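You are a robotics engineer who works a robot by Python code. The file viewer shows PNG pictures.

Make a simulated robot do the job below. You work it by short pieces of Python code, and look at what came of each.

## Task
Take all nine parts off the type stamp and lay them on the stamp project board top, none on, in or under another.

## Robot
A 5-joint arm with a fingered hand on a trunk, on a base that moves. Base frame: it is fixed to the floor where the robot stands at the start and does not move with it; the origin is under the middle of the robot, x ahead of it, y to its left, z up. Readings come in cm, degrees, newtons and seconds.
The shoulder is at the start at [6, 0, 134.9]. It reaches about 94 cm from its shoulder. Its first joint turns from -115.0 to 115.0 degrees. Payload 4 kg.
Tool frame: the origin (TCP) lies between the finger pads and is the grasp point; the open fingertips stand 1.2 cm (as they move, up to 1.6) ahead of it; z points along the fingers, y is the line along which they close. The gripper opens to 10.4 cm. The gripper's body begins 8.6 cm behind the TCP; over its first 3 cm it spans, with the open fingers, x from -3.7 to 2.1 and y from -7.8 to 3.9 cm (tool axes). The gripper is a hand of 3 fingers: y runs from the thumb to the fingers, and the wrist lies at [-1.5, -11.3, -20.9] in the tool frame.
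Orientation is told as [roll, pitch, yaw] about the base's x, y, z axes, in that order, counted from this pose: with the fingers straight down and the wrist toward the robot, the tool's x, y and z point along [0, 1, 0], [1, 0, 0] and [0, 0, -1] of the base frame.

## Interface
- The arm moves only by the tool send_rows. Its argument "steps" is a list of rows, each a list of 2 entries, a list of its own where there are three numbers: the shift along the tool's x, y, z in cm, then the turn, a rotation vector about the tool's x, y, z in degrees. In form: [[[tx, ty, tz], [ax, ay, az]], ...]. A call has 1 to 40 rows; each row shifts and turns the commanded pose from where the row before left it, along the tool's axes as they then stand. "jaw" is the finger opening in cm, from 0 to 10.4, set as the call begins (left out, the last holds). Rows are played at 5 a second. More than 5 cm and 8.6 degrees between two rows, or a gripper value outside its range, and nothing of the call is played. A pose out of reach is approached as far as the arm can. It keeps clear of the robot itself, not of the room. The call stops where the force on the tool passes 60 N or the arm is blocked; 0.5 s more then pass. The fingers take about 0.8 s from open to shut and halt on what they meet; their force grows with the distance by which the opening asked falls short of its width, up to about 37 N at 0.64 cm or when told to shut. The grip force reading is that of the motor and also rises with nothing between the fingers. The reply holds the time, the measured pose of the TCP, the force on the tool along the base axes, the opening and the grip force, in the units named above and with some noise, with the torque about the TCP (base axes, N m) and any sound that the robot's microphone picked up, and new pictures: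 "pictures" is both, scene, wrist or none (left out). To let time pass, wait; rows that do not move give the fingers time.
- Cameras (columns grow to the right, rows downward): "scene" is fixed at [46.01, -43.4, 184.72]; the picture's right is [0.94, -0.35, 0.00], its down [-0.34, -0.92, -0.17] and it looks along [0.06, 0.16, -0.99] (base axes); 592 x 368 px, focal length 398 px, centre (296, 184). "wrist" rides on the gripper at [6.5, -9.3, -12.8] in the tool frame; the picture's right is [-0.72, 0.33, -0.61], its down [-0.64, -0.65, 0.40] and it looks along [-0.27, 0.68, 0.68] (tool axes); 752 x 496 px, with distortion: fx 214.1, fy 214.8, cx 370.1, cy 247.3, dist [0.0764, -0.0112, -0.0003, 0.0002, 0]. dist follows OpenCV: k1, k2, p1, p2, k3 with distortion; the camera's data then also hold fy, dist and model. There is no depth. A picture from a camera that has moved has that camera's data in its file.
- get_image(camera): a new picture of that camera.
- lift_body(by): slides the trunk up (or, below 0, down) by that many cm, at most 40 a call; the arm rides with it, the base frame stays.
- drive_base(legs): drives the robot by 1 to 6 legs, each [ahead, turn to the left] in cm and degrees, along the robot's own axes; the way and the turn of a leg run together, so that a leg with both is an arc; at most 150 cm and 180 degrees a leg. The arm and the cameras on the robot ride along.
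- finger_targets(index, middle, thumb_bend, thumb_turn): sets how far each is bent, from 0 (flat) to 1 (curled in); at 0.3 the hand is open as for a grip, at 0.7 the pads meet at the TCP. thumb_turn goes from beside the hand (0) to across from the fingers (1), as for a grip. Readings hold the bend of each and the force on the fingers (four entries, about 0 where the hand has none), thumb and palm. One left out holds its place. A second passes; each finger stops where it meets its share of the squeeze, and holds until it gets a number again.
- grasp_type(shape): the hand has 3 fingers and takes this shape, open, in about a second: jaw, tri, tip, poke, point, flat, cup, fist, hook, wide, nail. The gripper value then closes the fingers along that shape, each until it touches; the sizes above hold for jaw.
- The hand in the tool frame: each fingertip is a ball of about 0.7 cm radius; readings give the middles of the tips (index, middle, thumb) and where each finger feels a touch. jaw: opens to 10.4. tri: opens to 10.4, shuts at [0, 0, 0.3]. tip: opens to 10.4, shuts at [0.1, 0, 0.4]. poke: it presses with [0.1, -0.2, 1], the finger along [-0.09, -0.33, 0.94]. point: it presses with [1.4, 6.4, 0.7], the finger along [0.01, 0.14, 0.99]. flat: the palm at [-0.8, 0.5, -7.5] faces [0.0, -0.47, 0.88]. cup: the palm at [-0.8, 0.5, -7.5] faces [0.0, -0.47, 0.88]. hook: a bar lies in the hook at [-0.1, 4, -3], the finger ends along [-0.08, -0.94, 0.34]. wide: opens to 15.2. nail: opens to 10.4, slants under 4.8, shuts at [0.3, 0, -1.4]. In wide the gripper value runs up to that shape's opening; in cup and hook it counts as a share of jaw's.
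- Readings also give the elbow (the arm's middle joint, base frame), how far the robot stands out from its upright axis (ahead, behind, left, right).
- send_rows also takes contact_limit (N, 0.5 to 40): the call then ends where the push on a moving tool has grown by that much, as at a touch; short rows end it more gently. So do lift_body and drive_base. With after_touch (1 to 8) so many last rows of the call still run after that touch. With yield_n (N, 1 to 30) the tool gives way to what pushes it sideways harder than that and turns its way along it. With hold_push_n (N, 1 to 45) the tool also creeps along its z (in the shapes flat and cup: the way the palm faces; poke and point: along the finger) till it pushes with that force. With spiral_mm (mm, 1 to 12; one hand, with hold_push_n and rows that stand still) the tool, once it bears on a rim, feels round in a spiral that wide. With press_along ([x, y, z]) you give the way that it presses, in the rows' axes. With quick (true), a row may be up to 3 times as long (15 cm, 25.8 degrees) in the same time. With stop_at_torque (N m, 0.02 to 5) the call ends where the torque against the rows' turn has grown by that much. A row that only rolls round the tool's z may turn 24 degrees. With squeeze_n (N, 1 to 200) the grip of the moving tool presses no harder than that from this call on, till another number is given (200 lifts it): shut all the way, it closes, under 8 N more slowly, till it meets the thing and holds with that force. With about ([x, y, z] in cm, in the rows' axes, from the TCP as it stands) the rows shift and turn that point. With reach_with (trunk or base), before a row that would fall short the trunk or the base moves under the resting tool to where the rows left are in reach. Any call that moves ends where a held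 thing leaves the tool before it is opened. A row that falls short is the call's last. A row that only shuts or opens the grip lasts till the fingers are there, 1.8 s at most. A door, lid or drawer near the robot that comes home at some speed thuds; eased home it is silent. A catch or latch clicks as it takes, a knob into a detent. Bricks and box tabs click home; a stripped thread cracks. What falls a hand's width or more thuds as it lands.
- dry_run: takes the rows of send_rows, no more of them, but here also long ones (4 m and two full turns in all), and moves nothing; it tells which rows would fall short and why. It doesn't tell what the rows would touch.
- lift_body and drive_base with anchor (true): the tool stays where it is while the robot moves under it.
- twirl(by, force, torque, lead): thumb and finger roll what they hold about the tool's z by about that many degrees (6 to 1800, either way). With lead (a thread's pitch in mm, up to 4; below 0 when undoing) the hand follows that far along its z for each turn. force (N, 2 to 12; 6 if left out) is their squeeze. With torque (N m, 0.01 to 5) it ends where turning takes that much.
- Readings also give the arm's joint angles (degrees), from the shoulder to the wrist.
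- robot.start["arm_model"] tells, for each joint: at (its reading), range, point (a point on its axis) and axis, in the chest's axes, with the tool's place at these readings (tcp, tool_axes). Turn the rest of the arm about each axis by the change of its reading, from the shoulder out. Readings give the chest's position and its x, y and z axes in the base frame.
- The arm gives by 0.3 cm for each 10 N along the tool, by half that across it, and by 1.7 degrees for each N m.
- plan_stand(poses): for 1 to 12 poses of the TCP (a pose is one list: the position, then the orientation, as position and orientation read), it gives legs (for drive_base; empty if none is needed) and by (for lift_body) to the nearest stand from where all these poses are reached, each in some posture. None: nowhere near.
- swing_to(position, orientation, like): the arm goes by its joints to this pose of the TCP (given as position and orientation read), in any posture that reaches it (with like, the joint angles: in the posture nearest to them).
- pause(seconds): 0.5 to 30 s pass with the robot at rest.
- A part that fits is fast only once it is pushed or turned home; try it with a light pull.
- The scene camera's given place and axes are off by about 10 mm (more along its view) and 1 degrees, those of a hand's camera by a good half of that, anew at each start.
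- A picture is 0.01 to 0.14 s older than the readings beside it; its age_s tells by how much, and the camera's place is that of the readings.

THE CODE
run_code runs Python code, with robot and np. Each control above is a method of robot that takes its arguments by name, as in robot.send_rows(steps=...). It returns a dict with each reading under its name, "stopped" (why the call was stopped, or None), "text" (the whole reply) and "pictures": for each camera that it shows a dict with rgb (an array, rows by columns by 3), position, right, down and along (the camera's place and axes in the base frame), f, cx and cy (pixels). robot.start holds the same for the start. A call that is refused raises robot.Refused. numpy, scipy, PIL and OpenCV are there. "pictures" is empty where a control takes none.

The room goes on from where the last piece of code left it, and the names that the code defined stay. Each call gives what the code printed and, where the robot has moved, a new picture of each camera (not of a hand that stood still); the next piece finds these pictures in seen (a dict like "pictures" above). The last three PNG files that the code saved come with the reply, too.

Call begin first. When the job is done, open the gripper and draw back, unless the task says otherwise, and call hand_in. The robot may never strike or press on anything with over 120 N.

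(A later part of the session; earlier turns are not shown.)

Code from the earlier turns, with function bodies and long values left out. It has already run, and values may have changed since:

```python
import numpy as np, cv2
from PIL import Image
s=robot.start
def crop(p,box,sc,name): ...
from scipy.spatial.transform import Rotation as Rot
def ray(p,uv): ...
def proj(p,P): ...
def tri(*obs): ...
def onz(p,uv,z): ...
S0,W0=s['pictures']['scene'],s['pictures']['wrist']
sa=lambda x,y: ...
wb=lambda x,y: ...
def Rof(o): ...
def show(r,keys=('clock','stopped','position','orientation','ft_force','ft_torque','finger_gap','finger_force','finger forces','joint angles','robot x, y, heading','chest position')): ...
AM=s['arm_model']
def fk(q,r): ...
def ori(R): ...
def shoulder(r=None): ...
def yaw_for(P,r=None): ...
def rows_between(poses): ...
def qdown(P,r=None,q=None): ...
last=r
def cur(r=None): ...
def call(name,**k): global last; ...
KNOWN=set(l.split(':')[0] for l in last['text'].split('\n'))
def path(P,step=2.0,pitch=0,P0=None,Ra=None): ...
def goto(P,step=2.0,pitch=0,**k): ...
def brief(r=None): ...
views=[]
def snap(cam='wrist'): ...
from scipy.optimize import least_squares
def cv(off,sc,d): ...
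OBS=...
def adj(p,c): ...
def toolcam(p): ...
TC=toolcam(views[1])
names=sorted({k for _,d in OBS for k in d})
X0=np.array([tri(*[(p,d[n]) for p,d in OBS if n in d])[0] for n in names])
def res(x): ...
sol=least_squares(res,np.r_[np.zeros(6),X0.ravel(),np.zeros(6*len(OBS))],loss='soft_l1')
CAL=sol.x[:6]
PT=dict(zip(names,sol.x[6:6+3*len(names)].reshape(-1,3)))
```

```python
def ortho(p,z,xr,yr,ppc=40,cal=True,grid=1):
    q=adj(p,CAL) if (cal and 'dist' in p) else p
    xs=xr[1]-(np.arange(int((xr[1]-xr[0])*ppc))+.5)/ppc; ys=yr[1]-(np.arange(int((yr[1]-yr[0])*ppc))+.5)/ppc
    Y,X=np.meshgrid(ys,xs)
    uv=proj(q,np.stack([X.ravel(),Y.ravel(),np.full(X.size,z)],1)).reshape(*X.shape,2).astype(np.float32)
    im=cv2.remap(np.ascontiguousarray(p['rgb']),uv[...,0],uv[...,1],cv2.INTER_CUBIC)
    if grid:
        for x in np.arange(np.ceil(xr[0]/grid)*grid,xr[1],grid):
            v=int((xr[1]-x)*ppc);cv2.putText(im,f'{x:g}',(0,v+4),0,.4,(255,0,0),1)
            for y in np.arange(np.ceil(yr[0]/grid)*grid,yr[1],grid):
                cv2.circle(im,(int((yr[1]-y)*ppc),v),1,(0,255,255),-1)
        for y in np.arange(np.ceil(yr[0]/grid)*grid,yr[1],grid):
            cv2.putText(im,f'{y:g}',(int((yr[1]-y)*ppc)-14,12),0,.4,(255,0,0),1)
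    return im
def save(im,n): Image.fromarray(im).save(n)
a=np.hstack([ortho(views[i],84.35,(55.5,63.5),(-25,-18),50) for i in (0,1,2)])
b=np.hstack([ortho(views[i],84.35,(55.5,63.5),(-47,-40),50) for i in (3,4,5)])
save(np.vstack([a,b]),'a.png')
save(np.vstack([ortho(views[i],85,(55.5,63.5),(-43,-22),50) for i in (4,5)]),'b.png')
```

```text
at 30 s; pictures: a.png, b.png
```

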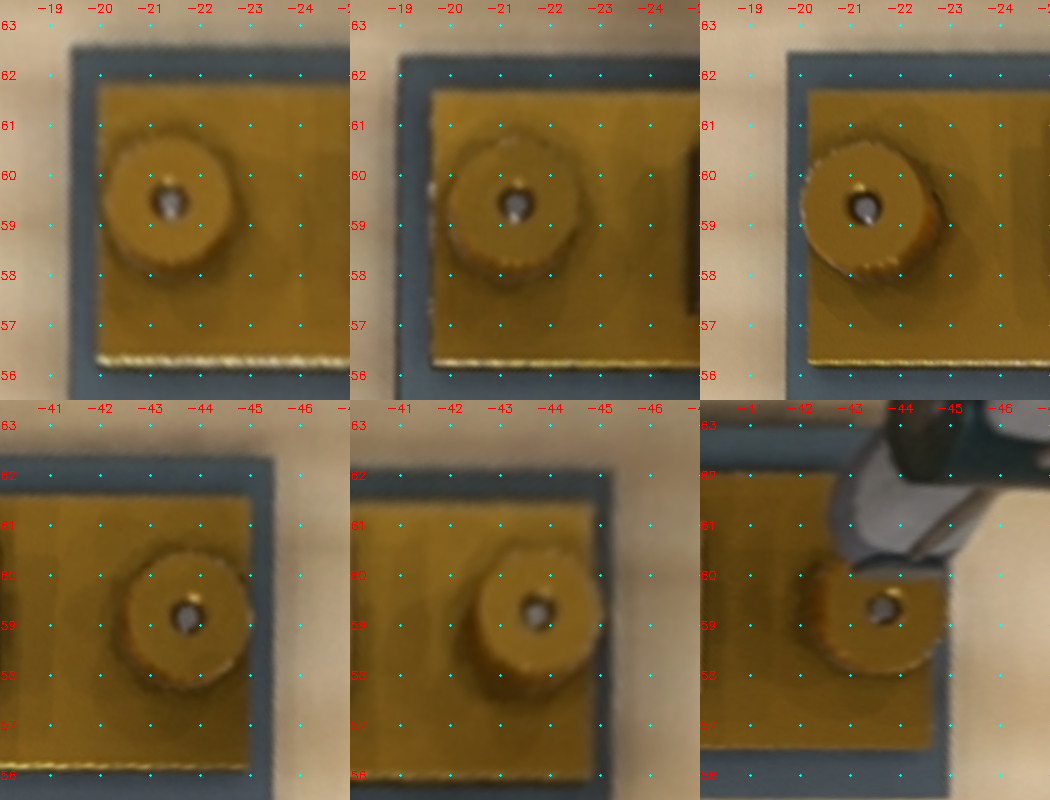

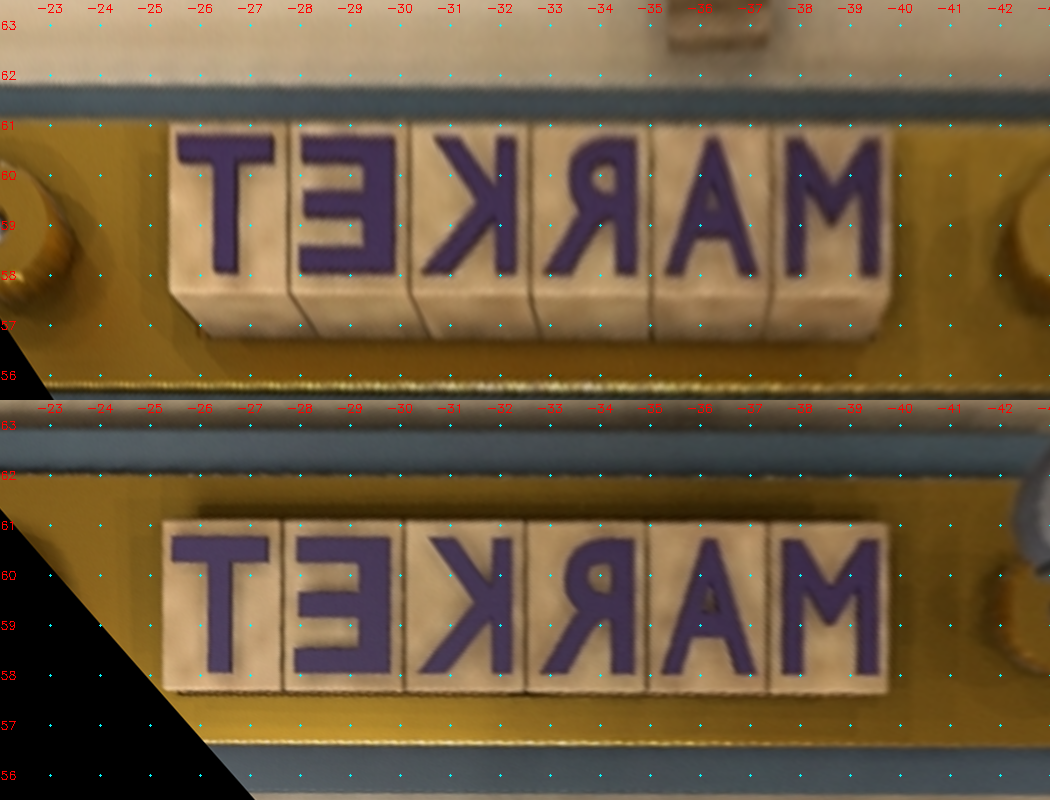

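```python
Z=[[0,0,0],[0,0,0]]
def jaw(w,n=3,**k): return call('send_rows',steps=[Z]*n,jaw=w,**k)
goto((69,-22,92))
for sh in ('nail','tip'):
    call('grasp_type',shape=sh)
    for w in (7,5.8,4.8,4,3.4,2.5,1,0):
        jaw(w,1);print(sh,w,last['finger_gap'],last['fingertips'],last['finger_force'])
jaw(3.0)
goto((69,-22,84));brief()
r=goto((69,-22,80.8),step=0.2,contact_limit=2.5);brief();print(last['text'])
```

```text
>> mean force: [0.01, 0.09, 0.06]
nail 7 7.07 [[0.04, 3.74, 0.31], [-0.92, -0.44, -4.77], [0.0, -4.01, 0.24]] 0.0
  >> mean force: [-0.1, 0.06, -0.07]
nail 5.8 5.82 [[0.01, 3.63, -0.63], [-0.92, -0.44, -4.77], [-0.07, -3.72, -0.68]] 0.0
  >> mean force: [0.12, 0.0, -0.06]
nail 4.8 4.8 [[0.17, 3.09, -1.3], [-0.87, -0.38, -4.68], [0.12, -3.24, -1.35]] 0.1
  >> mean force: [0.19, -0.13, -0.03]
nail 4 3.97 [[0.13, 2.64, -1.33], [-0.87, -0.38, -4.68], [0.05, -2.72, -1.41]] 0.1
  >> mean force: [0.2, -0.29, -0.2]
nail 3.4 3.38 [[0.19, 2.47, -1.33], [-0.87, -0.38, -4.68], [0.19, -2.49, -1.46]] 0.0
  >> mean force: [-0.14, 0.14, 0.05]
nail 2.5 2.42 [[0.28, 1.84, -1.42], [-0.87, -0.38, -4.68], [0.22, -1.98, -1.49]] 0.0
  >> mean force: [-0.15, -0.11, 0.03]
nail 1 0.97 [[0.39, 1.07, -1.36], [-0.87, -0.38, -4.68], [0.25, -1.22, -1.42]] 0.0
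  >> mean force: [0.08, 0.06, 0.07]
nail 0 0.0 [[0.35, 0.35, -1.54], [-0.93, -0.43, -4.92], [0.2, -0.6, -1.5]] 36.5
  >> mean force: [-0.01, 0.09, 0.13]
tip 7 7.03 [[-0.04, 4.16, 0.38], [-0.91, -0.4, -4.72], [-0.06, -4.32, 0.37]] 0.1
  >> mean force: [-0.17, -0.04, -0.13]
tip 5.8 5.67 [[0.03, 3.44, 0.36], [-0.91, -0.4, -4.72], [-0.06, -3.66, 0.33]] 0.1
  >> mean force: [-0.1, 0.03, 0.13]
tip 4.8 4.12 [[0.04, 2.96, 0.42], [-0.91, -0.4, -4.72], [0.01, -2.96, 0.29]] 0.0
  >> mean force: [0.0, 0.15, 0.22]
tip 4 3.84 [[-0.02, 2.63, 0.42], [-0.91, -0.4, -4.72], [-0.11, -2.74, 0.3]] 0.1
  >> mean force: [-0.31, 0.0, -0.2]
tip 3.4 3.35 [[0.03, 2.31, 0.4], [-0.91, -0.4, -4.72], [0.01, -2.36, 0.26]] 0.2
  >> mean force: [0.2, -0.18, -0.1]
tip 2.5 2.17 [[0.08, 1.5, 0.33], [-0.91, -0.4, -4.72], [-0.01, -1.49, 0.22]] 0.0
  >> mean force: [-0.23, 0.14, 0.08]
tip 1 0.84 [[0.09, 1.26, 0.34], [-0.91, -0.4, -4.72], [0.01, -1.2, 0.35]] 0.0
  >> mean force: [-0.23, -0.16, 0.08]
tip 0 0.0 [[0.2, 0.32, 0.4], [-0.88, -0.47, -5.01], [-0.28, -0.4, 0.19]] 37.2
  >> mean force: [0.09, 0.16, -0.1]
clock: 57.1 | stopped: None | position: [69.04, -21.99, 83.83] | orientation: [0.1, 0.1, 5.9] | ft_force: [-0.4, -0.3, 0.5] | ft_torque: [0.0, 0.03, -0.01] | finger_gap: 2.94 | finger_force: 0.1 | finger forces: [0.0, 0.1, 0.1, 0.1, 0.1, 0.1]
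  >> touch: [-, -, [0.43, -2.76, 1.26]] / stopped in row 12: the force on the tool changed by as much as was asked; the commanded pose now lies on the row's line, as far along as the tool got
STOPPED stopped in row 12: the force on the tool changed by as much as was asked; the commanded pose now lies on the row's line, as far along as the tool got
clock: 60.0 | stopped: stopped in row 12: the force on the tool changed by as much as was asked; the commanded pose now lies on the row's line, as far along as the tool got | position: [69.0, -22.0, 82.21] | orientation: [0.1, 0.1, 5.9] | ft_force: [-0.2, 0.4, 1.5] | ft_torque: [0.01, 0.0, -0.03] | finger_gap: 2.94 | finger_force: 0.1 | finger forces: [0.0, 0.1, 0.1, 0.1, 0.9, 0.0]
clock: 60.0
position: [69.0, -22.0, 82.21]
orientation: [0.1, 0.1, 5.9]
ft_force: [-0.2, 0.4, 1.5]
ft_torque: [0.01, 0.0, -0.03]
finger_gap: 2.94
finger_force: 0.1
shape: tip
bend: [0.58, 0.93, 0.59, 1.0]
finger forces: [0.0, 0.1, 0.1, 0.1, 0.9, 0.0]
fingertips: [[-0.06, 2.25, 0.42], [-0.9, -0.38, -4.64], [-0.02, -2.33, 0.32]]
touch: [-, -, [0.43, -2.76, 1.26]]
joint angles: [-96.5, 88.1, 0.0, 62.9, 0.0, -7.9, 0.0]
elbow: [37.49, -26.74, 132.44]
joints allow a turn about the tool's z of: [0.0, 0.0]
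trunk travel left (down, up): [-86.2, 12.8]
robot x, y, heading: [3.74, -24.67, -90.6]
stands out: [28.6, 28.6, 69.9, 32.6]
chest position: [3.69, -24.26, 134.94]
chest axes: [[-0.0107, -0.9999, 0.0], [0.9999, -0.0107, -0.0001], [0.0001, 0.0, 1.0]]
stopped in row 12: the force on the tool changed by as much as was asked; the commanded pose now lies on the row's line, as far along as the tool got
at 60 s; pictures: scene, wrist
```

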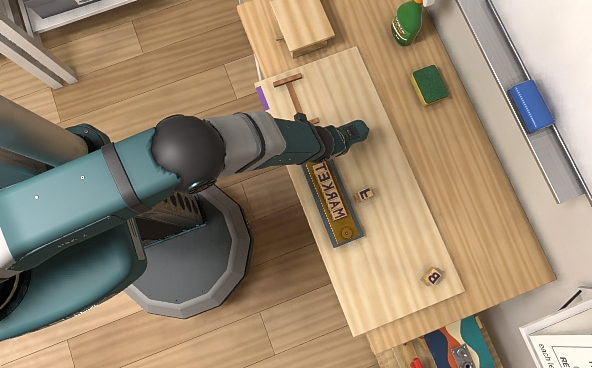

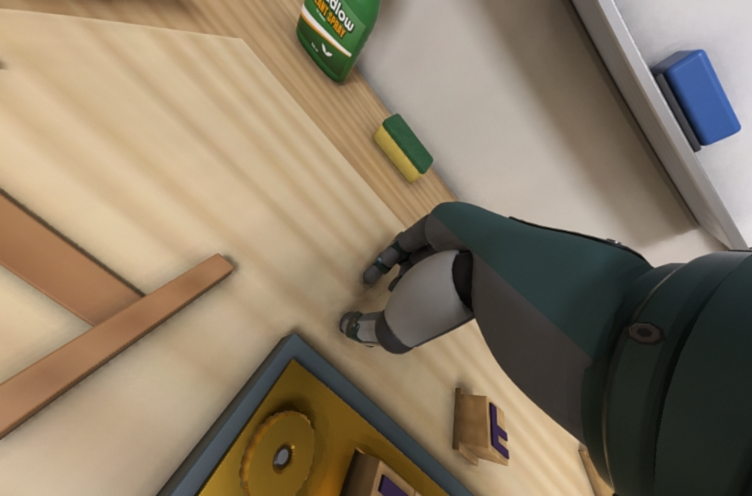

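```python
BZ=80.95
def fine(P,tol=0.08,n=3,**k):
    for i in range(n):
        if np.linalg.norm(cur()[0]-P)<tol: break
        call('send_rows',steps=path(P,0.5)+[Z],**k)
goto((69,-22,88),step=1.5)
jaw(3.5)
N1=np.array([59.42,-21.33])
goto((*N1,88));goto((*N1,86.4),step=.5);fine(np.r_[N1,86.4]);brief();print(last['fingertips'])
p=snap()
def zoom(p,name,box=(270,210,450,380),sc=5,pts=None):
    im=np.array(Image.fromarray(p['rgb']).crop(box).resize(((box[2]-box[0])*sc,(box[3]-box[1])*sc),Image.LANCZOS))
    if pts is not None:
        for u,v in proj(adj(p,CAL),np.array(pts)):
            cv2.circle(im,(int((u+.5-box[0])*sc),int((v+.5-box[1])*sc)),3,(255,0,0),-1)
    if name: save(im,name)
    return im
th=np.linspace(0,2*np.pi,13)
zoom(p,'a.png',pts=[[N1[0]+1.25*np.cos(t),N1[1]+1.25*np.sin(t),84.4] for t in th]+[[*N1,84.4]])
```

```text
>> mean force: [-0.25, 0.27, 0.11]
clock: 66.2 | stopped: None | position: [59.34, -21.32, 86.45] | orientation: [0.0, -0.1, 7.6] | ft_force: [-0.7, 0.3, -0.6] | ft_torque: [-0.02, -0.02, 0.0] | finger_gap: 3.57 | finger_force: 0.1 | finger forces: [0.0, 0.0, 0.0, 0.1, 0.0, 0.0]
[[0.06, 2.43, 0.39], [-0.9, -0.38, -4.64], [-0.06, -2.65, 0.29]]
at 66 s; pictures: scene, wrist, a.png
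```

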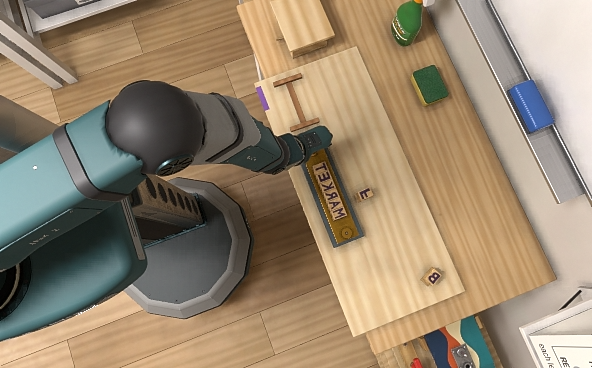

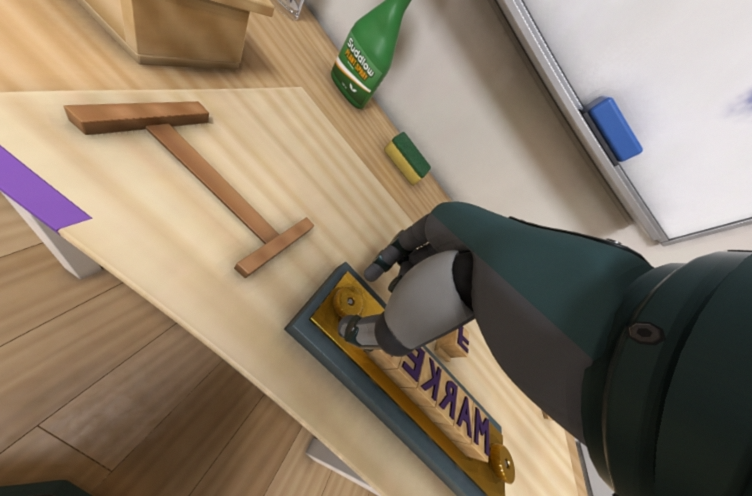

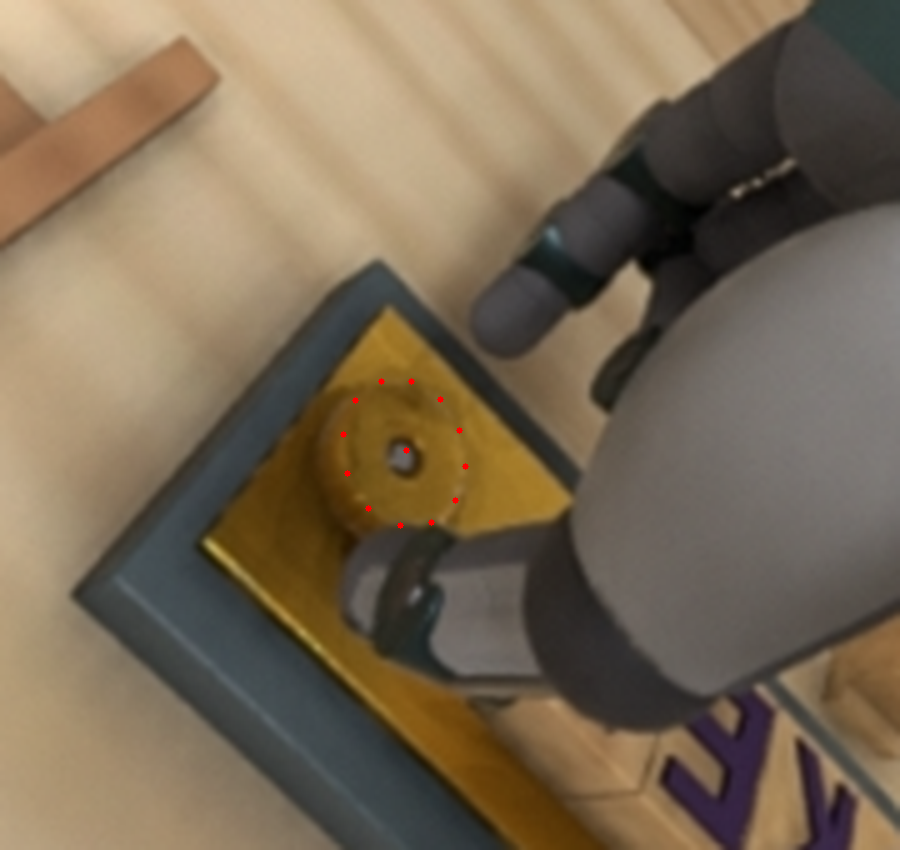

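```python
N1=np.array([59.38,-21.33])
r=goto((*N1,84.2),step=0.15,contact_limit=2.5);brief();print(last['fingertips'])
zoom(snap(),'a.png')
```

```text
>> touch: [-, -, [0.1, -2.9, 1.2]] / stopped in row 16: the force on the tool changed by as much as was asked; the commanded pose now lies on the row's line, as far along as the tool got
STOPPED stopped in row 16: the force on the tool changed by as much as was asked; the commanded pose now lies on the row's line, as far along as the tool got
clock: 70.1 | stopped: stopped in row 16: the force on the tool changed by as much as was asked; the commanded pose now lies on the row's line, as far along as the tool got | position: [59.45, -21.28, 84.5] | orientation: [0.0, 0.0, 7.6] | ft_force: [-0.4, -0.3, 0.1] | ft_torque: [0.01, 0.04, 0.01] | finger_gap: 3.56 | finger_force: 0.1 | finger forces: [0.0, 0.0, 0.0, 0.0, 1.1, 0.0]
[[0.06, 2.43, 0.39], [-0.9, -0.38, -4.64], [-0.06, -2.65, 0.29]]
at 70 s; pictures: scene, wrist, a.png
```

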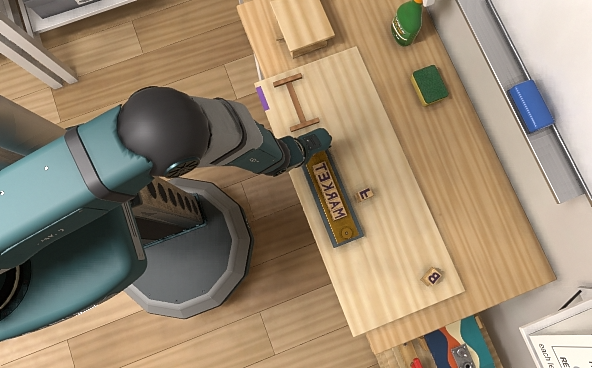

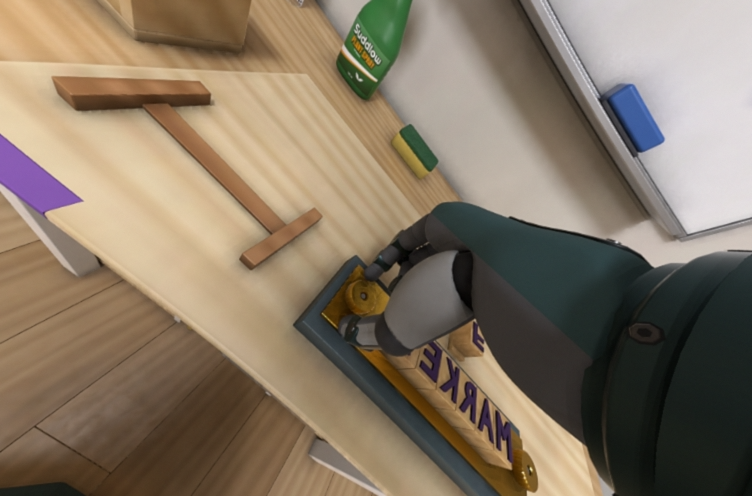

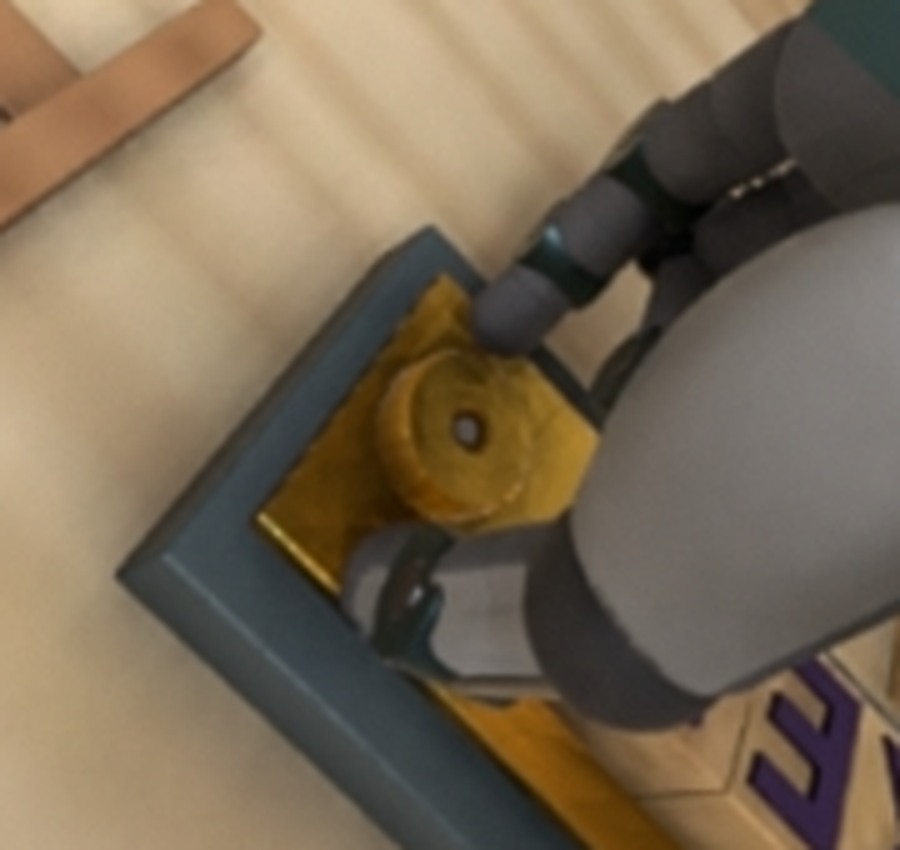

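```python
call('send_rows',steps=[[[0,0,-.12],[0,0,0]],Z])
jaw(0,4,squeeze_n=5);brief();print(last['fingertips'])
pa=snap()
r=call('twirl',by=-180,lead=-1.0,force=7);print(r['text'])
pb=snap()
save(np.hstack([zoom(p,None,box=(310,240,420,360),sc=6) for p in (pa,pb)]),'a.png')
```

```text
>> mean force: [0.57, -0.02, -0.05] / touch: [[-0.05, 1.33, 0.42], -, [0.07, -1.27, 0.22]]
clock: 72.7 | stopped: None | position: [59.52, -21.18, 84.62] | orientation: [0.0, -0.1, 7.6] | ft_force: [0.6, -0.3, 0.5] | ft_torque: [0.04, 0.0, 0.01] | finger_gap: 2.29 | finger_force: 5.3 | finger forces: [4.9, 0.0, 0.0, 0.0, 3.7, 0.0]
[[0.08, 1.7, 0.44], [-0.92, -0.3, -5.44], [0.0, -1.89, 0.4]]
  >> mean force: [1.05, -0.48, 0.18] / touch: [[-0.02, 1.33, 0.38], -, [0.06, -1.24, 0.34]] / fingers rolled: 0.0 / strokes: 0 / stopped: the wrist has no room to roll
clock: 75.3
position: [59.5, -21.17, 84.63]
orientation: [0.0, -0.1, 7.6]
ft_force: [0.4, -0.2, -0.4]
mean force: [1.05, -0.48, 0.18]
ft_torque: [-0.02, -0.02, 0.05]
finger_gap: 2.13
finger_force: 6.5
shape: tip
bend: [0.61, 1.0, 0.61, 1.0]
finger forces: [6.3, 0.1, 0.0, 0.0, 5.5, 0.0]
fingertips: [[0.08, 1.7, 0.44], [-0.79, -0.28, -5.91], [0.09, -1.83, 0.26]]
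touch: [[-0.02, 1.33, 0.38], -, [0.06, -1.24, 0.34]]
joint angles: [-98.2, 76.2, 0.0, 91.5, 0.0, -24.8, -0.2]
elbow: [37.08, -25.78, 139.49]
trunk travel left (down, up): [-86.2, 12.8]
robot x, y, heading: [3.74, -24.67, -90.6]
stands out: [28.6, 28.6, 60.1, 32.6]
chest position: [3.72, -24.27, 134.95]
chest axes: [[-0.0107, -0.9999, 0.0], [0.9999, -0.0107, -0.0004], [0.0004, 0.0, 1.0]]
fingers rolled: 0.0
strokes: 0
stopped: the wrist has no room to roll
at 75 s; pictures: scene, wrist, a.png
```

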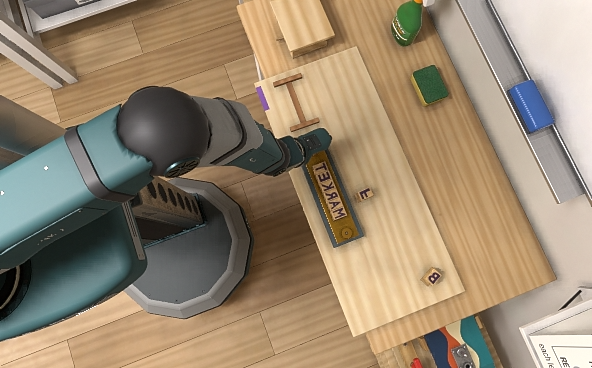

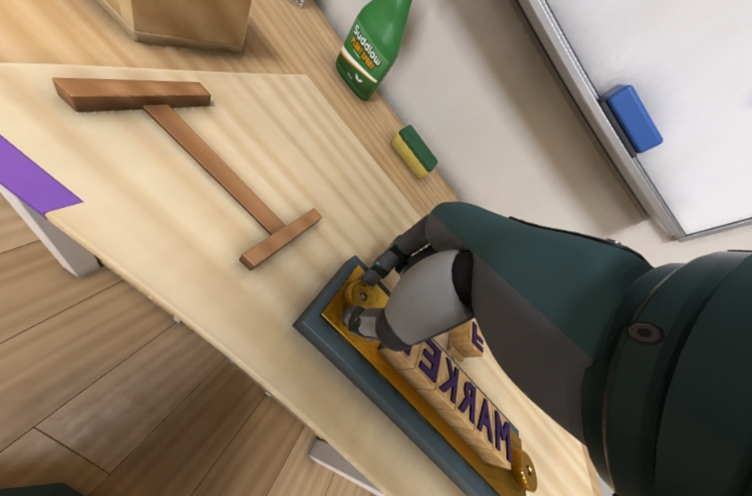

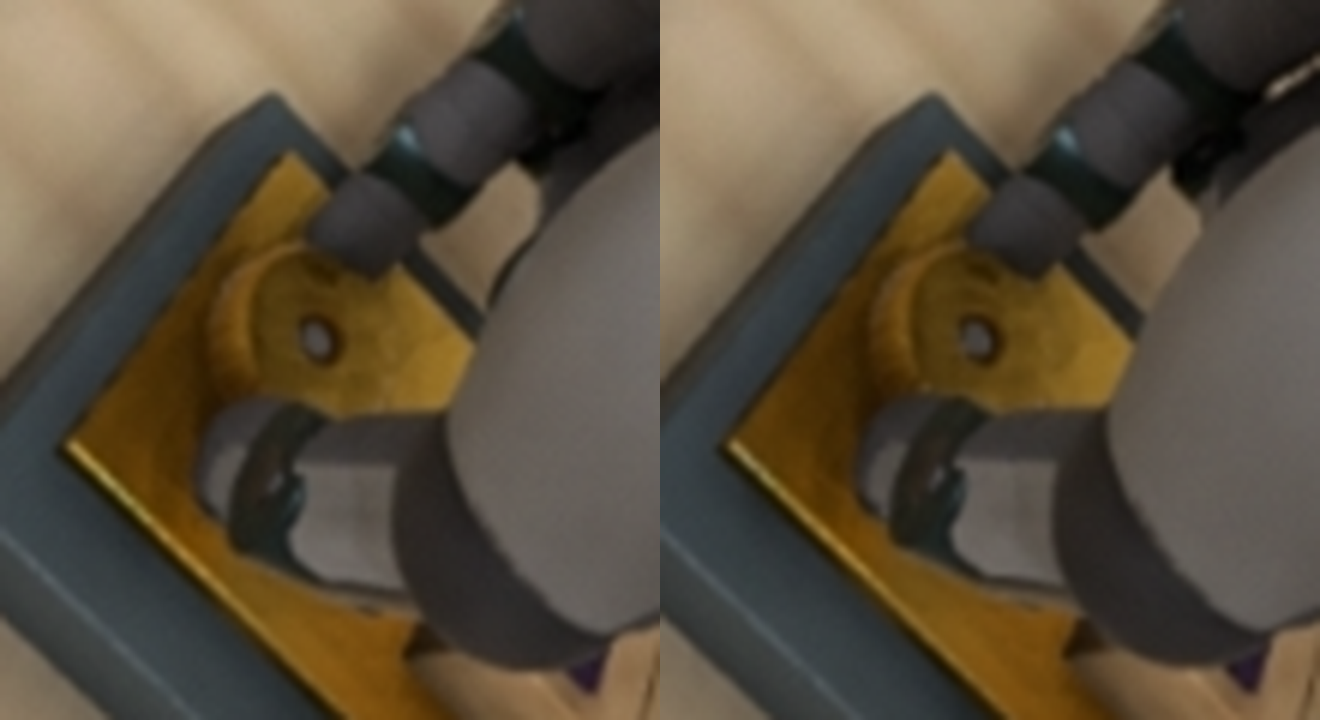

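```python
import time
from scipy.optimize import brentq
T_=Rot.from_matrix(np.array(AM['tool_axes']).T).as_matrix()
A_t=T_.T@np.array(AM['axis'][6]);A_t/=np.linalg.norm(A_t)
W_t=T_.T@(np.array(AM['point'][5])-np.array(AM['tcp']))
print(A_t,W_t)
CT=np.array([0.03,0.0,0.36])
def lean_pose(C,psi,ct=CT,pitch=0):
    S=shoulder()
    def mk(b):
        R=Rof([0,pitch,psi])@Rot.from_rotvec([0,b,0],degrees=True).as_matrix()
        return np.array(C,float)-R@ct,R
    def f(b):
        P,R=mk(b);w=P+R@W_t-S;a=R@A_t
        return w[0]*a[1]-w[1]*a[0]
    b=brentq(f,-70,70)
    return mk(b)
def center(r=None,ct=CT):
    P,R=cur(r);return P+R@ct,np.degrees(np.arctan2(R[1,1],R[0,1]))
for a in (-35,-20,0,20,35):
    P,R=lean_pose((*N1,84.25),7.6+a);print(a,P,ori(R))
def arc(C0,p0,C1,p1,dps=4.5,start=None):
    n=max(1,int(np.ceil(abs(p1-p0)/dps)))
    poses=[lean_pose(np.array(C0)+(np.array(C1)-C0)*t,p0+(p1-p0)*t) for t in np.linspace(0,1,n+1)]
    if start is not None: poses[0]=start
    return rows_between(poses)
C,psi=center();print(C,psi)
rows=arc(C,psi,C,psi-35,start=cur())+arc(C,psi-35,C,psi+35)
print(robot.dry_run(steps=rows)['text']);print(max(np.linalg.norm(r[1]) for r in rows))
```

```text
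[-0.   0.6  0.8] [ -1.51 -11.34 -20.92]
-35 [ 59.29 -21.51  84.55] [ 29.03   0.   -27.4 ]
-20 [ 59.35 -21.45  84.59] [ 14.66   0.   -12.4 ]
0 [ 59.38 -21.36  84.61] [-0.03  0.    7.6 ]
20 [ 59.35 -21.28  84.61] [-14.53  -0.    27.6 ]
35 [ 59.28 -21.22  84.58] [-28.23   0.    42.6 ]
[ 59.5  -21.14  84.27] 7.600000000000001
every row is in reach
fingertips at the last pose, as now bent (base frame): [[60.7, -20.1, 84.2], [57.8, -19.8, 90.2], [58.1, -22.5, 84.3]]
6.491313575385523
at 75 s; pictures: scene, wrist
```

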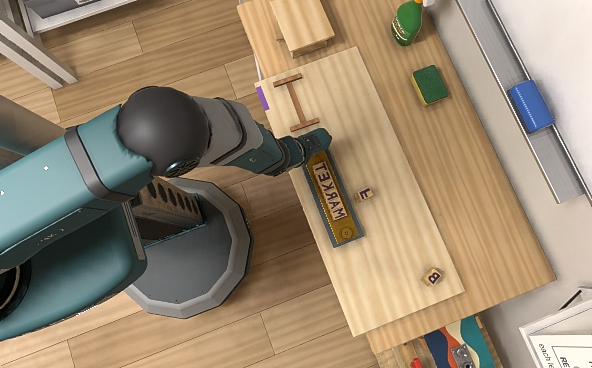

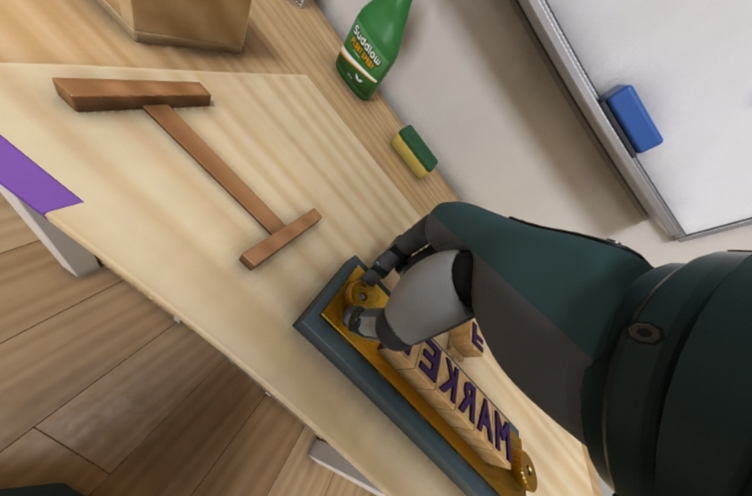

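```python
import io,contextlib
def q(name,**k):
    global last
    last=getattr(robot,name)(**k);return last
def line(tag=''):
    C,ps=center();r=last
    print(tag,f"t{r['clock']} C{C} psi{ps:.1f} F{r.get('mean force',r['ft_force'])} T{r['ft_torque']} gap{r['finger_gap']} ff{r['finger forces'][0]},{r['finger forces'][4]} touch{r.get('touch')}",r['stopped'] or '',r.get('sound','') or '')
    ex=[l for l in r['text'].split('\n') if l.split(':')[0] not in KNOWN|{'mean force','touch','joints allow a turn about the tool\'s z of'}]
    if ex:print('   >>',ex)
q('send_rows',steps=[Z]*3,jaw=0,squeeze_n=12);line()
C,psi=center()
for k in range(6):
    q('send_rows',steps=arc(C,psi+5*k,C,psi+5*k+5,dps=1.7)+[Z,Z]);line()
    if last['stopped'] or abs(last['ft_torque'][2])>0.4:break
zoom(snap(),'a.png')
```

```text
t76.0 C[ 59.5  -21.12  84.26] psi7.6 F[1.11, -0.25, 0.55] T[-0.04, 0.0, 0.01] gap2.06 ff11.5,10.4 touch[[-0.06, 1.35, 0.39], None, [-0.03, -1.18, 0.29]]  
 t77.2 C[ 59.43 -21.29  84.29] psi12.7 F[1.81, -0.5, 0.09] T[0.0, 0.0, -0.05] gap2.0 ff11.6,10.1 touch[[0.01, 1.26, 0.4], None, [0.17, -1.19, 0.3]]  
 t79.0 C[ 59.46 -21.27  84.34] psi17.7 F[0.79, -1.4, -0.04] T[0.02, -0.03, -0.13] gap1.92 ff11.1,11.1 touch[[-0.03, 1.34, 0.38], None, [0.06, -1.26, 0.32]]  
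 t80.1 C[ 59.44 -21.28  84.33] psi22.5 F[0.0, -0.75, 0.04] T[-0.01, -0.05, -0.16] gap1.94 ff12.0,11.9 touch[[0.06, 1.26, 0.42], None, [0.16, -1.22, 0.33]]  
 t81.4 C[ 59.29 -21.1   84.16] psi27.8 F[-0.36, 2.41, -0.32] T[0.05, -0.03, -0.12] gap2.0 ff11.1,11.8 touch[[-0.02, 1.29, 0.35], None, [0.07, -1.28, 0.33]]  
 t82.5 C[ 59.27 -21.09  84.15] psi32.6 F[-1.72, 2.56, 0.2] T[0.03, -0.03, -0.17] gap1.9 ff10.9,12.8 touch[[0.09, 1.21, 0.44], None, [0.03, -1.29, 0.27]]  
 t83.9 C[ 59.34 -21.16  84.23] psi37.4 F[-0.99, 0.55, -0.14] T[0.02, -0.04, -0.12] gap2.01 ff11.6,11.7 touch[[0.1, 1.19, 0.42], None, [-0.14, -1.38, 0.21]]
at 84 s; pictures: scene, wrist, a.png
```

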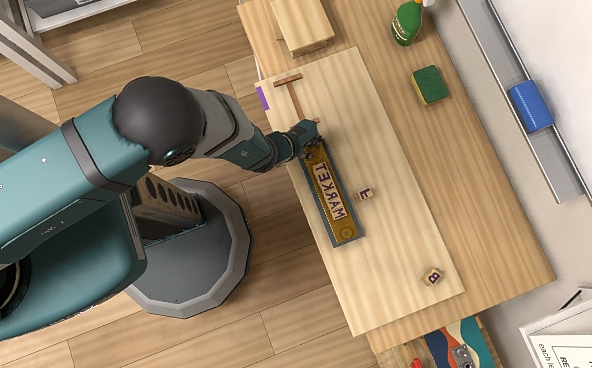

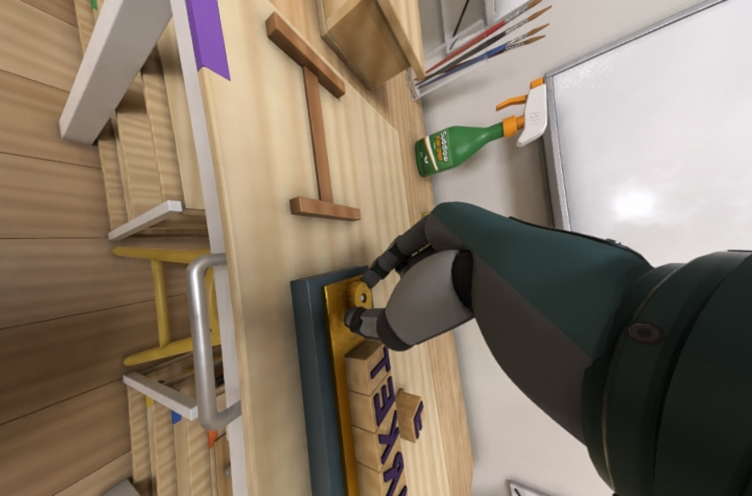

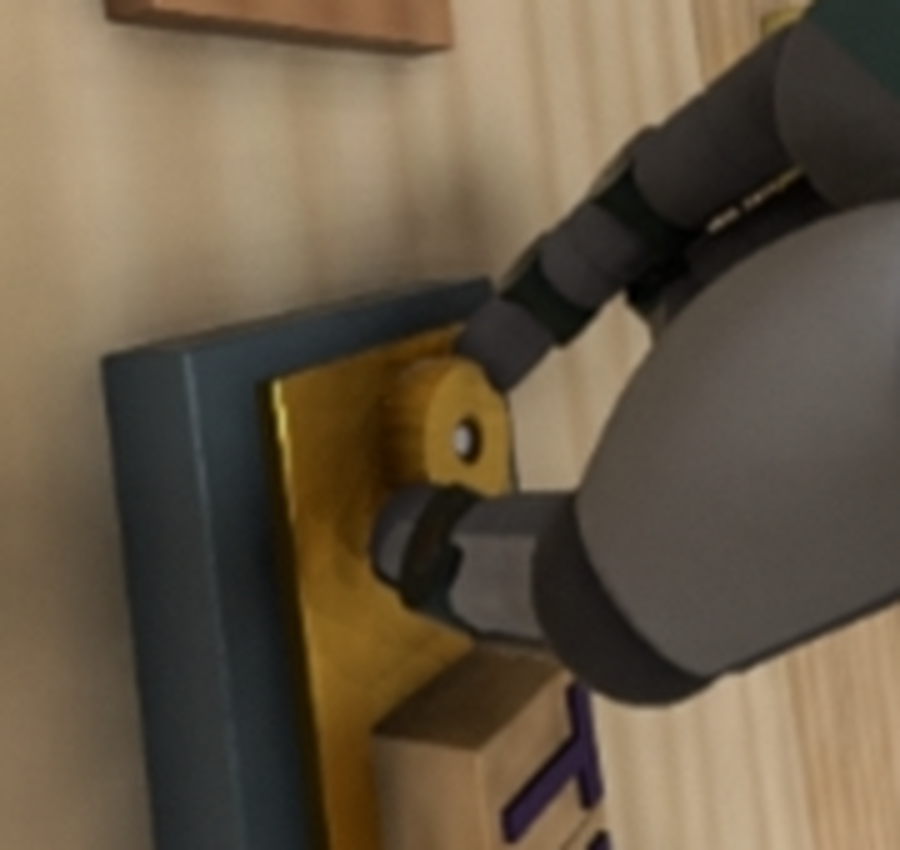

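```python
def setto(C,ps,dps=5.5,**k):
    C0,p0=center()
    return q('send_rows',steps=arc(C0,p0,np.array(C),ps,dps=dps,start=cur())+[Z],**k)
q('send_rows',steps=[Z]*2,jaw=3.3);line('open')
NC=np.array([59.40,-21.24,84.27]);P0=7.6
setto(NC,P0-30,dps=4,contact_limit=6);line('back')
setto(NC,P0-30);line('fine')
pa=snap()
q('send_rows',steps=[Z]*4,jaw=0,squeeze_n=20);line('shut')
for k in range(6):
    q('send_rows',steps=arc(NC,P0-30+10*k,NC,P0-20+10*k,dps=2.5)+[Z,Z]);line()
    if last['stopped'] or abs(last['ft_torque'][2])>0.45:break
pb=snap()
save(np.hstack([zoom(p,None,box=(310,240,420,360),sc=6) for p in (pa,pb)]),'a.png')
```

```text
open t86.0 C[ 59.51 -21.18  84.28] psi37.6 F[-0.33, -0.06, -0.29] T[0.03, 0.0, -0.02] gap3.31 ff0.0,0.0 touchNone  
back t89.5 C[ 59.42 -21.18  84.29] psi-22.2 F[-0.3, -0.2, 0.4] T[0.01, -0.02, -0.01] gap3.25 ff0.0,0.1 touchNone  
fine t90.0 C[ 59.47 -21.33  84.23] psi-22.2 F[-0.2, -0.3, 0.8] T[0.0, -0.03, 0.01] gap3.25 ff0.1,0.6 touch[None, None, [-0.63, -2.56, 1.13]]  
shut t92.0 C[ 59.38 -21.36  84.23] psi-22.2 F[0.98, -1.02, 0.47] T[-0.01, 0.0, -0.02] gap1.96 ff19.3,17.1 touch[[0.16, 1.3, 0.37], None, [0.13, -1.17, 0.27]]  
 t93.3 C[ 59.45 -21.57  84.27] psi-12.6 F[2.1, -2.52, -0.52] T[-0.01, -0.07, -0.13] gap1.95 ff21.0,16.9 touch[[0.12, 1.25, 0.36], None, [0.32, -1.22, 0.27]]  
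 t94.7 C[ 59.45 -21.58  84.26] psi-2.5 F[1.97, -1.23, 0.27] T[-0.01, -0.1, -0.1] gap1.89 ff20.4,17.4 touch[[0.0, 1.32, 0.4], None, [0.35, -1.16, 0.19]]  
 t96.0 C[ 59.44 -21.49  84.12] psi7.6 F[0.89, -0.12, 1.0] T[0.02, -0.08, -0.25] gap1.89 ff20.9,18.3 touch[[0.14, 1.3, 0.45], None, [0.28, -1.22, 0.33]]  
 t97.3 C[ 59.7  -21.58  84.39] psi14.6 F[3.8, -3.1, 5.5] T[0.01, 0.03, 0.04] gap0.66 ff0.0,6.1 touch[None, None, [-0.05, -0.85, 0.37]] stopped in row 5: the held thing left the tool; the commanded pose is now the measured one 
   >> ['stopped in row 5: the held thing left the tool; the commanded pose is now the measured one']
at 97 s; pictures: scene, wrist, a.png
```

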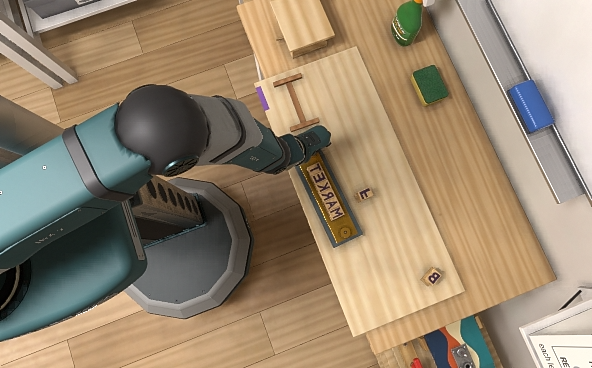

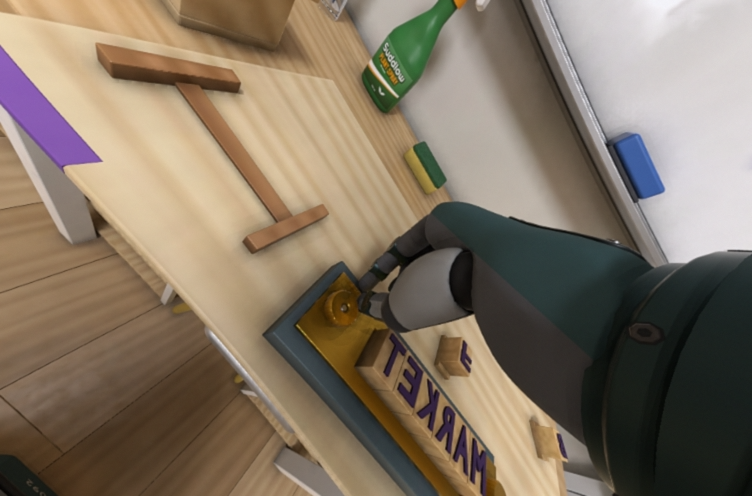

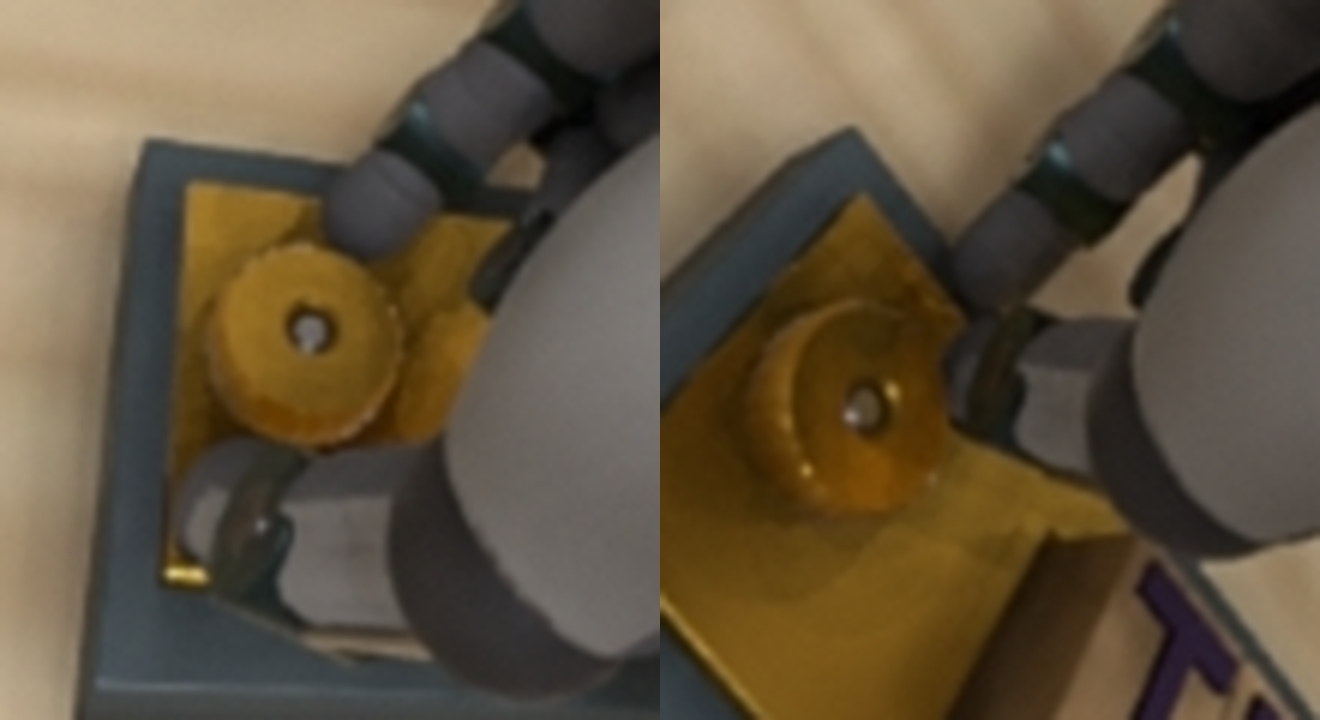

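```python
P,R=cur()
q('send_rows',steps=rows_between([(P+np.array([0.1,-0.1,0.6])*k,R) for k in range(6)])+[Z]);line()
jaw(4)
vs=[]
for P in [(58,-25,90),(58,-36,91),(58,-47,91)]:
    goto(P);q('pause',seconds=.5);vs.append(snap())
save(np.vstack([ortho(p,84.4,(53,64),(-47,-17),36) for p in vs]),'a.png')
```

```text
t99.1 C[ 59.92 -21.91  87.21] psi14.4 F[0.1, 0.8, -0.7] T[0.04, 0.01, -0.05] gap0.02 ff0.0,0.0 touchNone  
  >> mean force: [0.06, -0.08, 0.14]
at 107 s; pictures: scene, wrist, a.png
```

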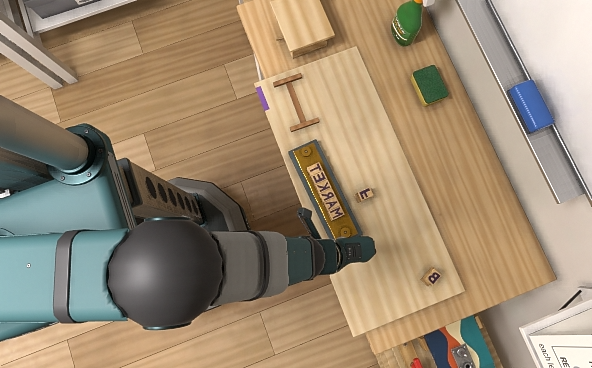

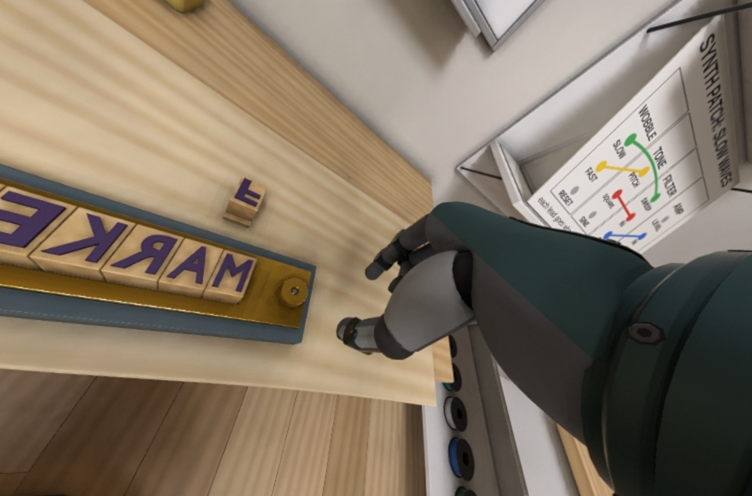

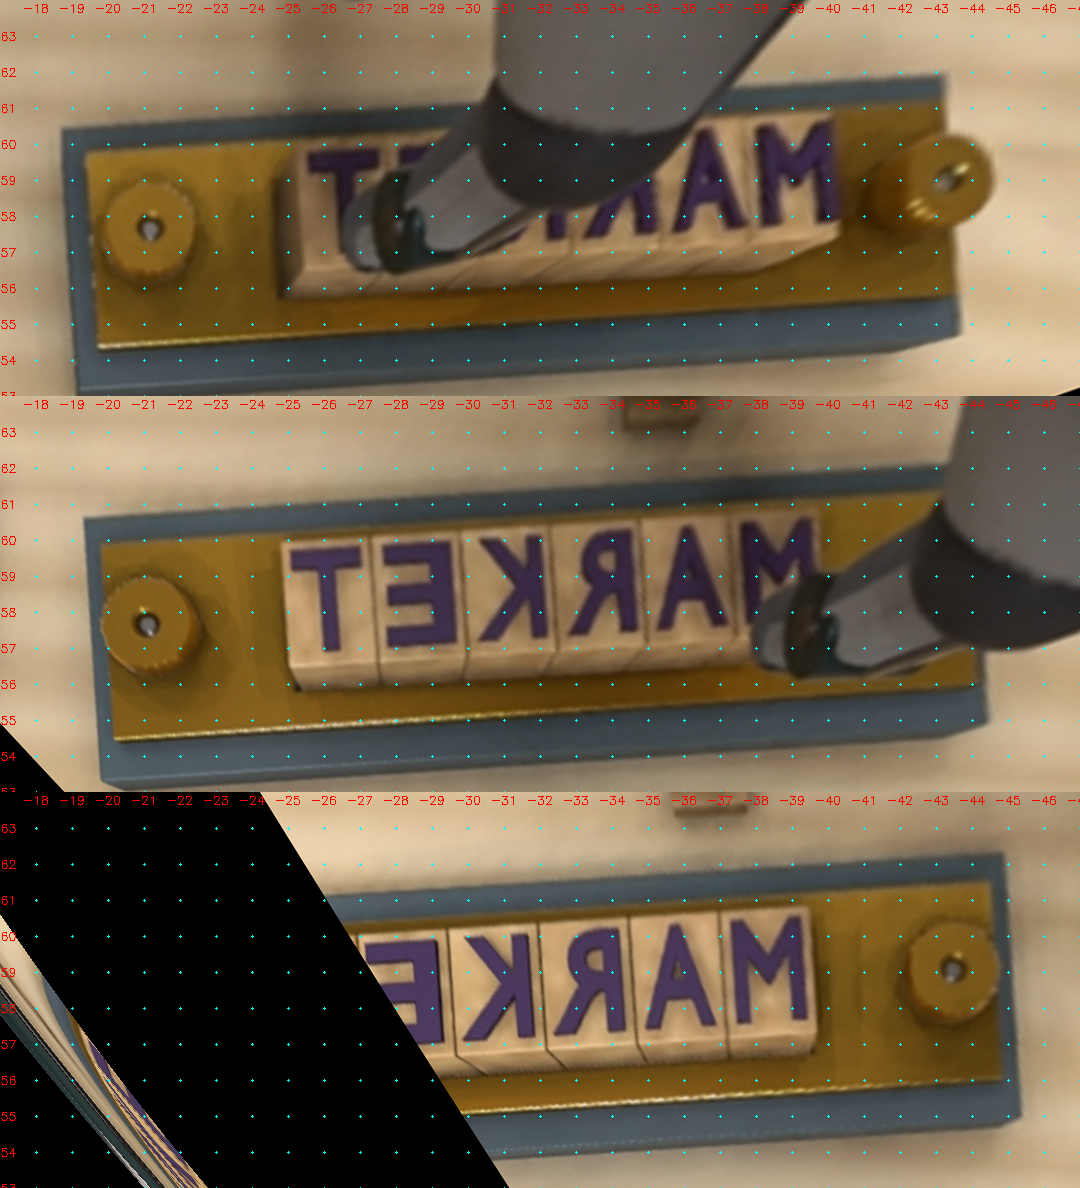

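```python
N1=np.array([57.65,-21.10]);N2=np.array([59.07,-43.48])
goto((*N1,90))
for sh in ('jaw','tri'):
    q('grasp_type',shape=sh)
    for w in (6.8,5.8,3.6,2.5,1.9):
        q('send_rows',steps=[Z]*4,jaw=w);print(sh,w,last['finger_gap'],last['fingertips'],last['bend'])
q('send_rows',steps=[Z]*4,jaw=3.5)
goto((*N1,86.4),step=.7);fine(np.r_[N1,86.4]);line()
zoom(snap(),'a.png',pts=[[N1[0]+1.25*np.cos(t),N1[1]+1.25*np.sin(t),84.4] for t in th]+[[*N1,84.4]])
```

```text
jaw 6.8 6.74 [[0.61, 4.13, 0.36], [-1.1, 4.23, 0.39], [-0.02, -4.12, 0.31]] [0.44, 0.44, 0.45, 0.99]
jaw 5.8 5.72 [[0.65, 3.63, 0.32], [-1.08, 3.62, 0.46], [-0.01, -3.71, 0.31]] [0.48, 0.48, 0.48, 1.0]
jaw 3.6 3.43 [[0.57, 2.49, 0.36], [-1.19, 2.47, 0.45], [-0.03, -2.57, 0.21]] [0.56, 0.56, 0.57, 1.0]
jaw 2.5 2.45 [[0.62, 1.95, 0.47], [-1.04, 1.98, 0.44], [-0.01, -2.16, 0.32]] [0.61, 0.6, 0.61, 1.0]
jaw 1.9 1.76 [[0.62, 1.59, 0.44], [-1.11, 1.61, 0.41], [-0.06, -1.76, 0.26]] [0.62, 0.63, 0.63, 1.0]
tri 6.8 6.76 [[0.91, 4.03, 0.43], [-0.91, 4.08, 0.34], [0.02, -4.18, 0.35]] [0.44, 0.44, 0.44, 0.99]
tri 5.8 5.71 [[0.96, 3.47, 0.43], [-0.9, 3.56, 0.38], [-0.01, -3.65, 0.27]] [0.48, 0.48, 0.48, 1.0]
tri 3.6 3.39 [[0.87, 2.51, 0.44], [-0.9, 2.5, 0.43], [0.0, -2.61, 0.37]] [0.56, 0.56, 0.57, 1.0]
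tri 2.5 2.44 [[0.85, 2.06, 0.44], [-0.84, 2.0, 0.4], [0.01, -2.0, 0.3]] [0.6, 0.6, 0.61, 1.0]
tri 1.9 1.91 [[0.99, 1.6, 0.43], [-0.89, 1.71, 0.41], [0.02, -1.67, 0.36]] [0.63, 0.63, 0.62, 1.0]
 t130.3 C[ 57.58 -21.07  86.07] psi8.3 F[-0.9, -0.6, 0.6] T[0.0, 0.0, 0.02] gap3.38 ff0.1,0.0 touchNone
at 130 s; pictures: scene, wrist, a.png
```

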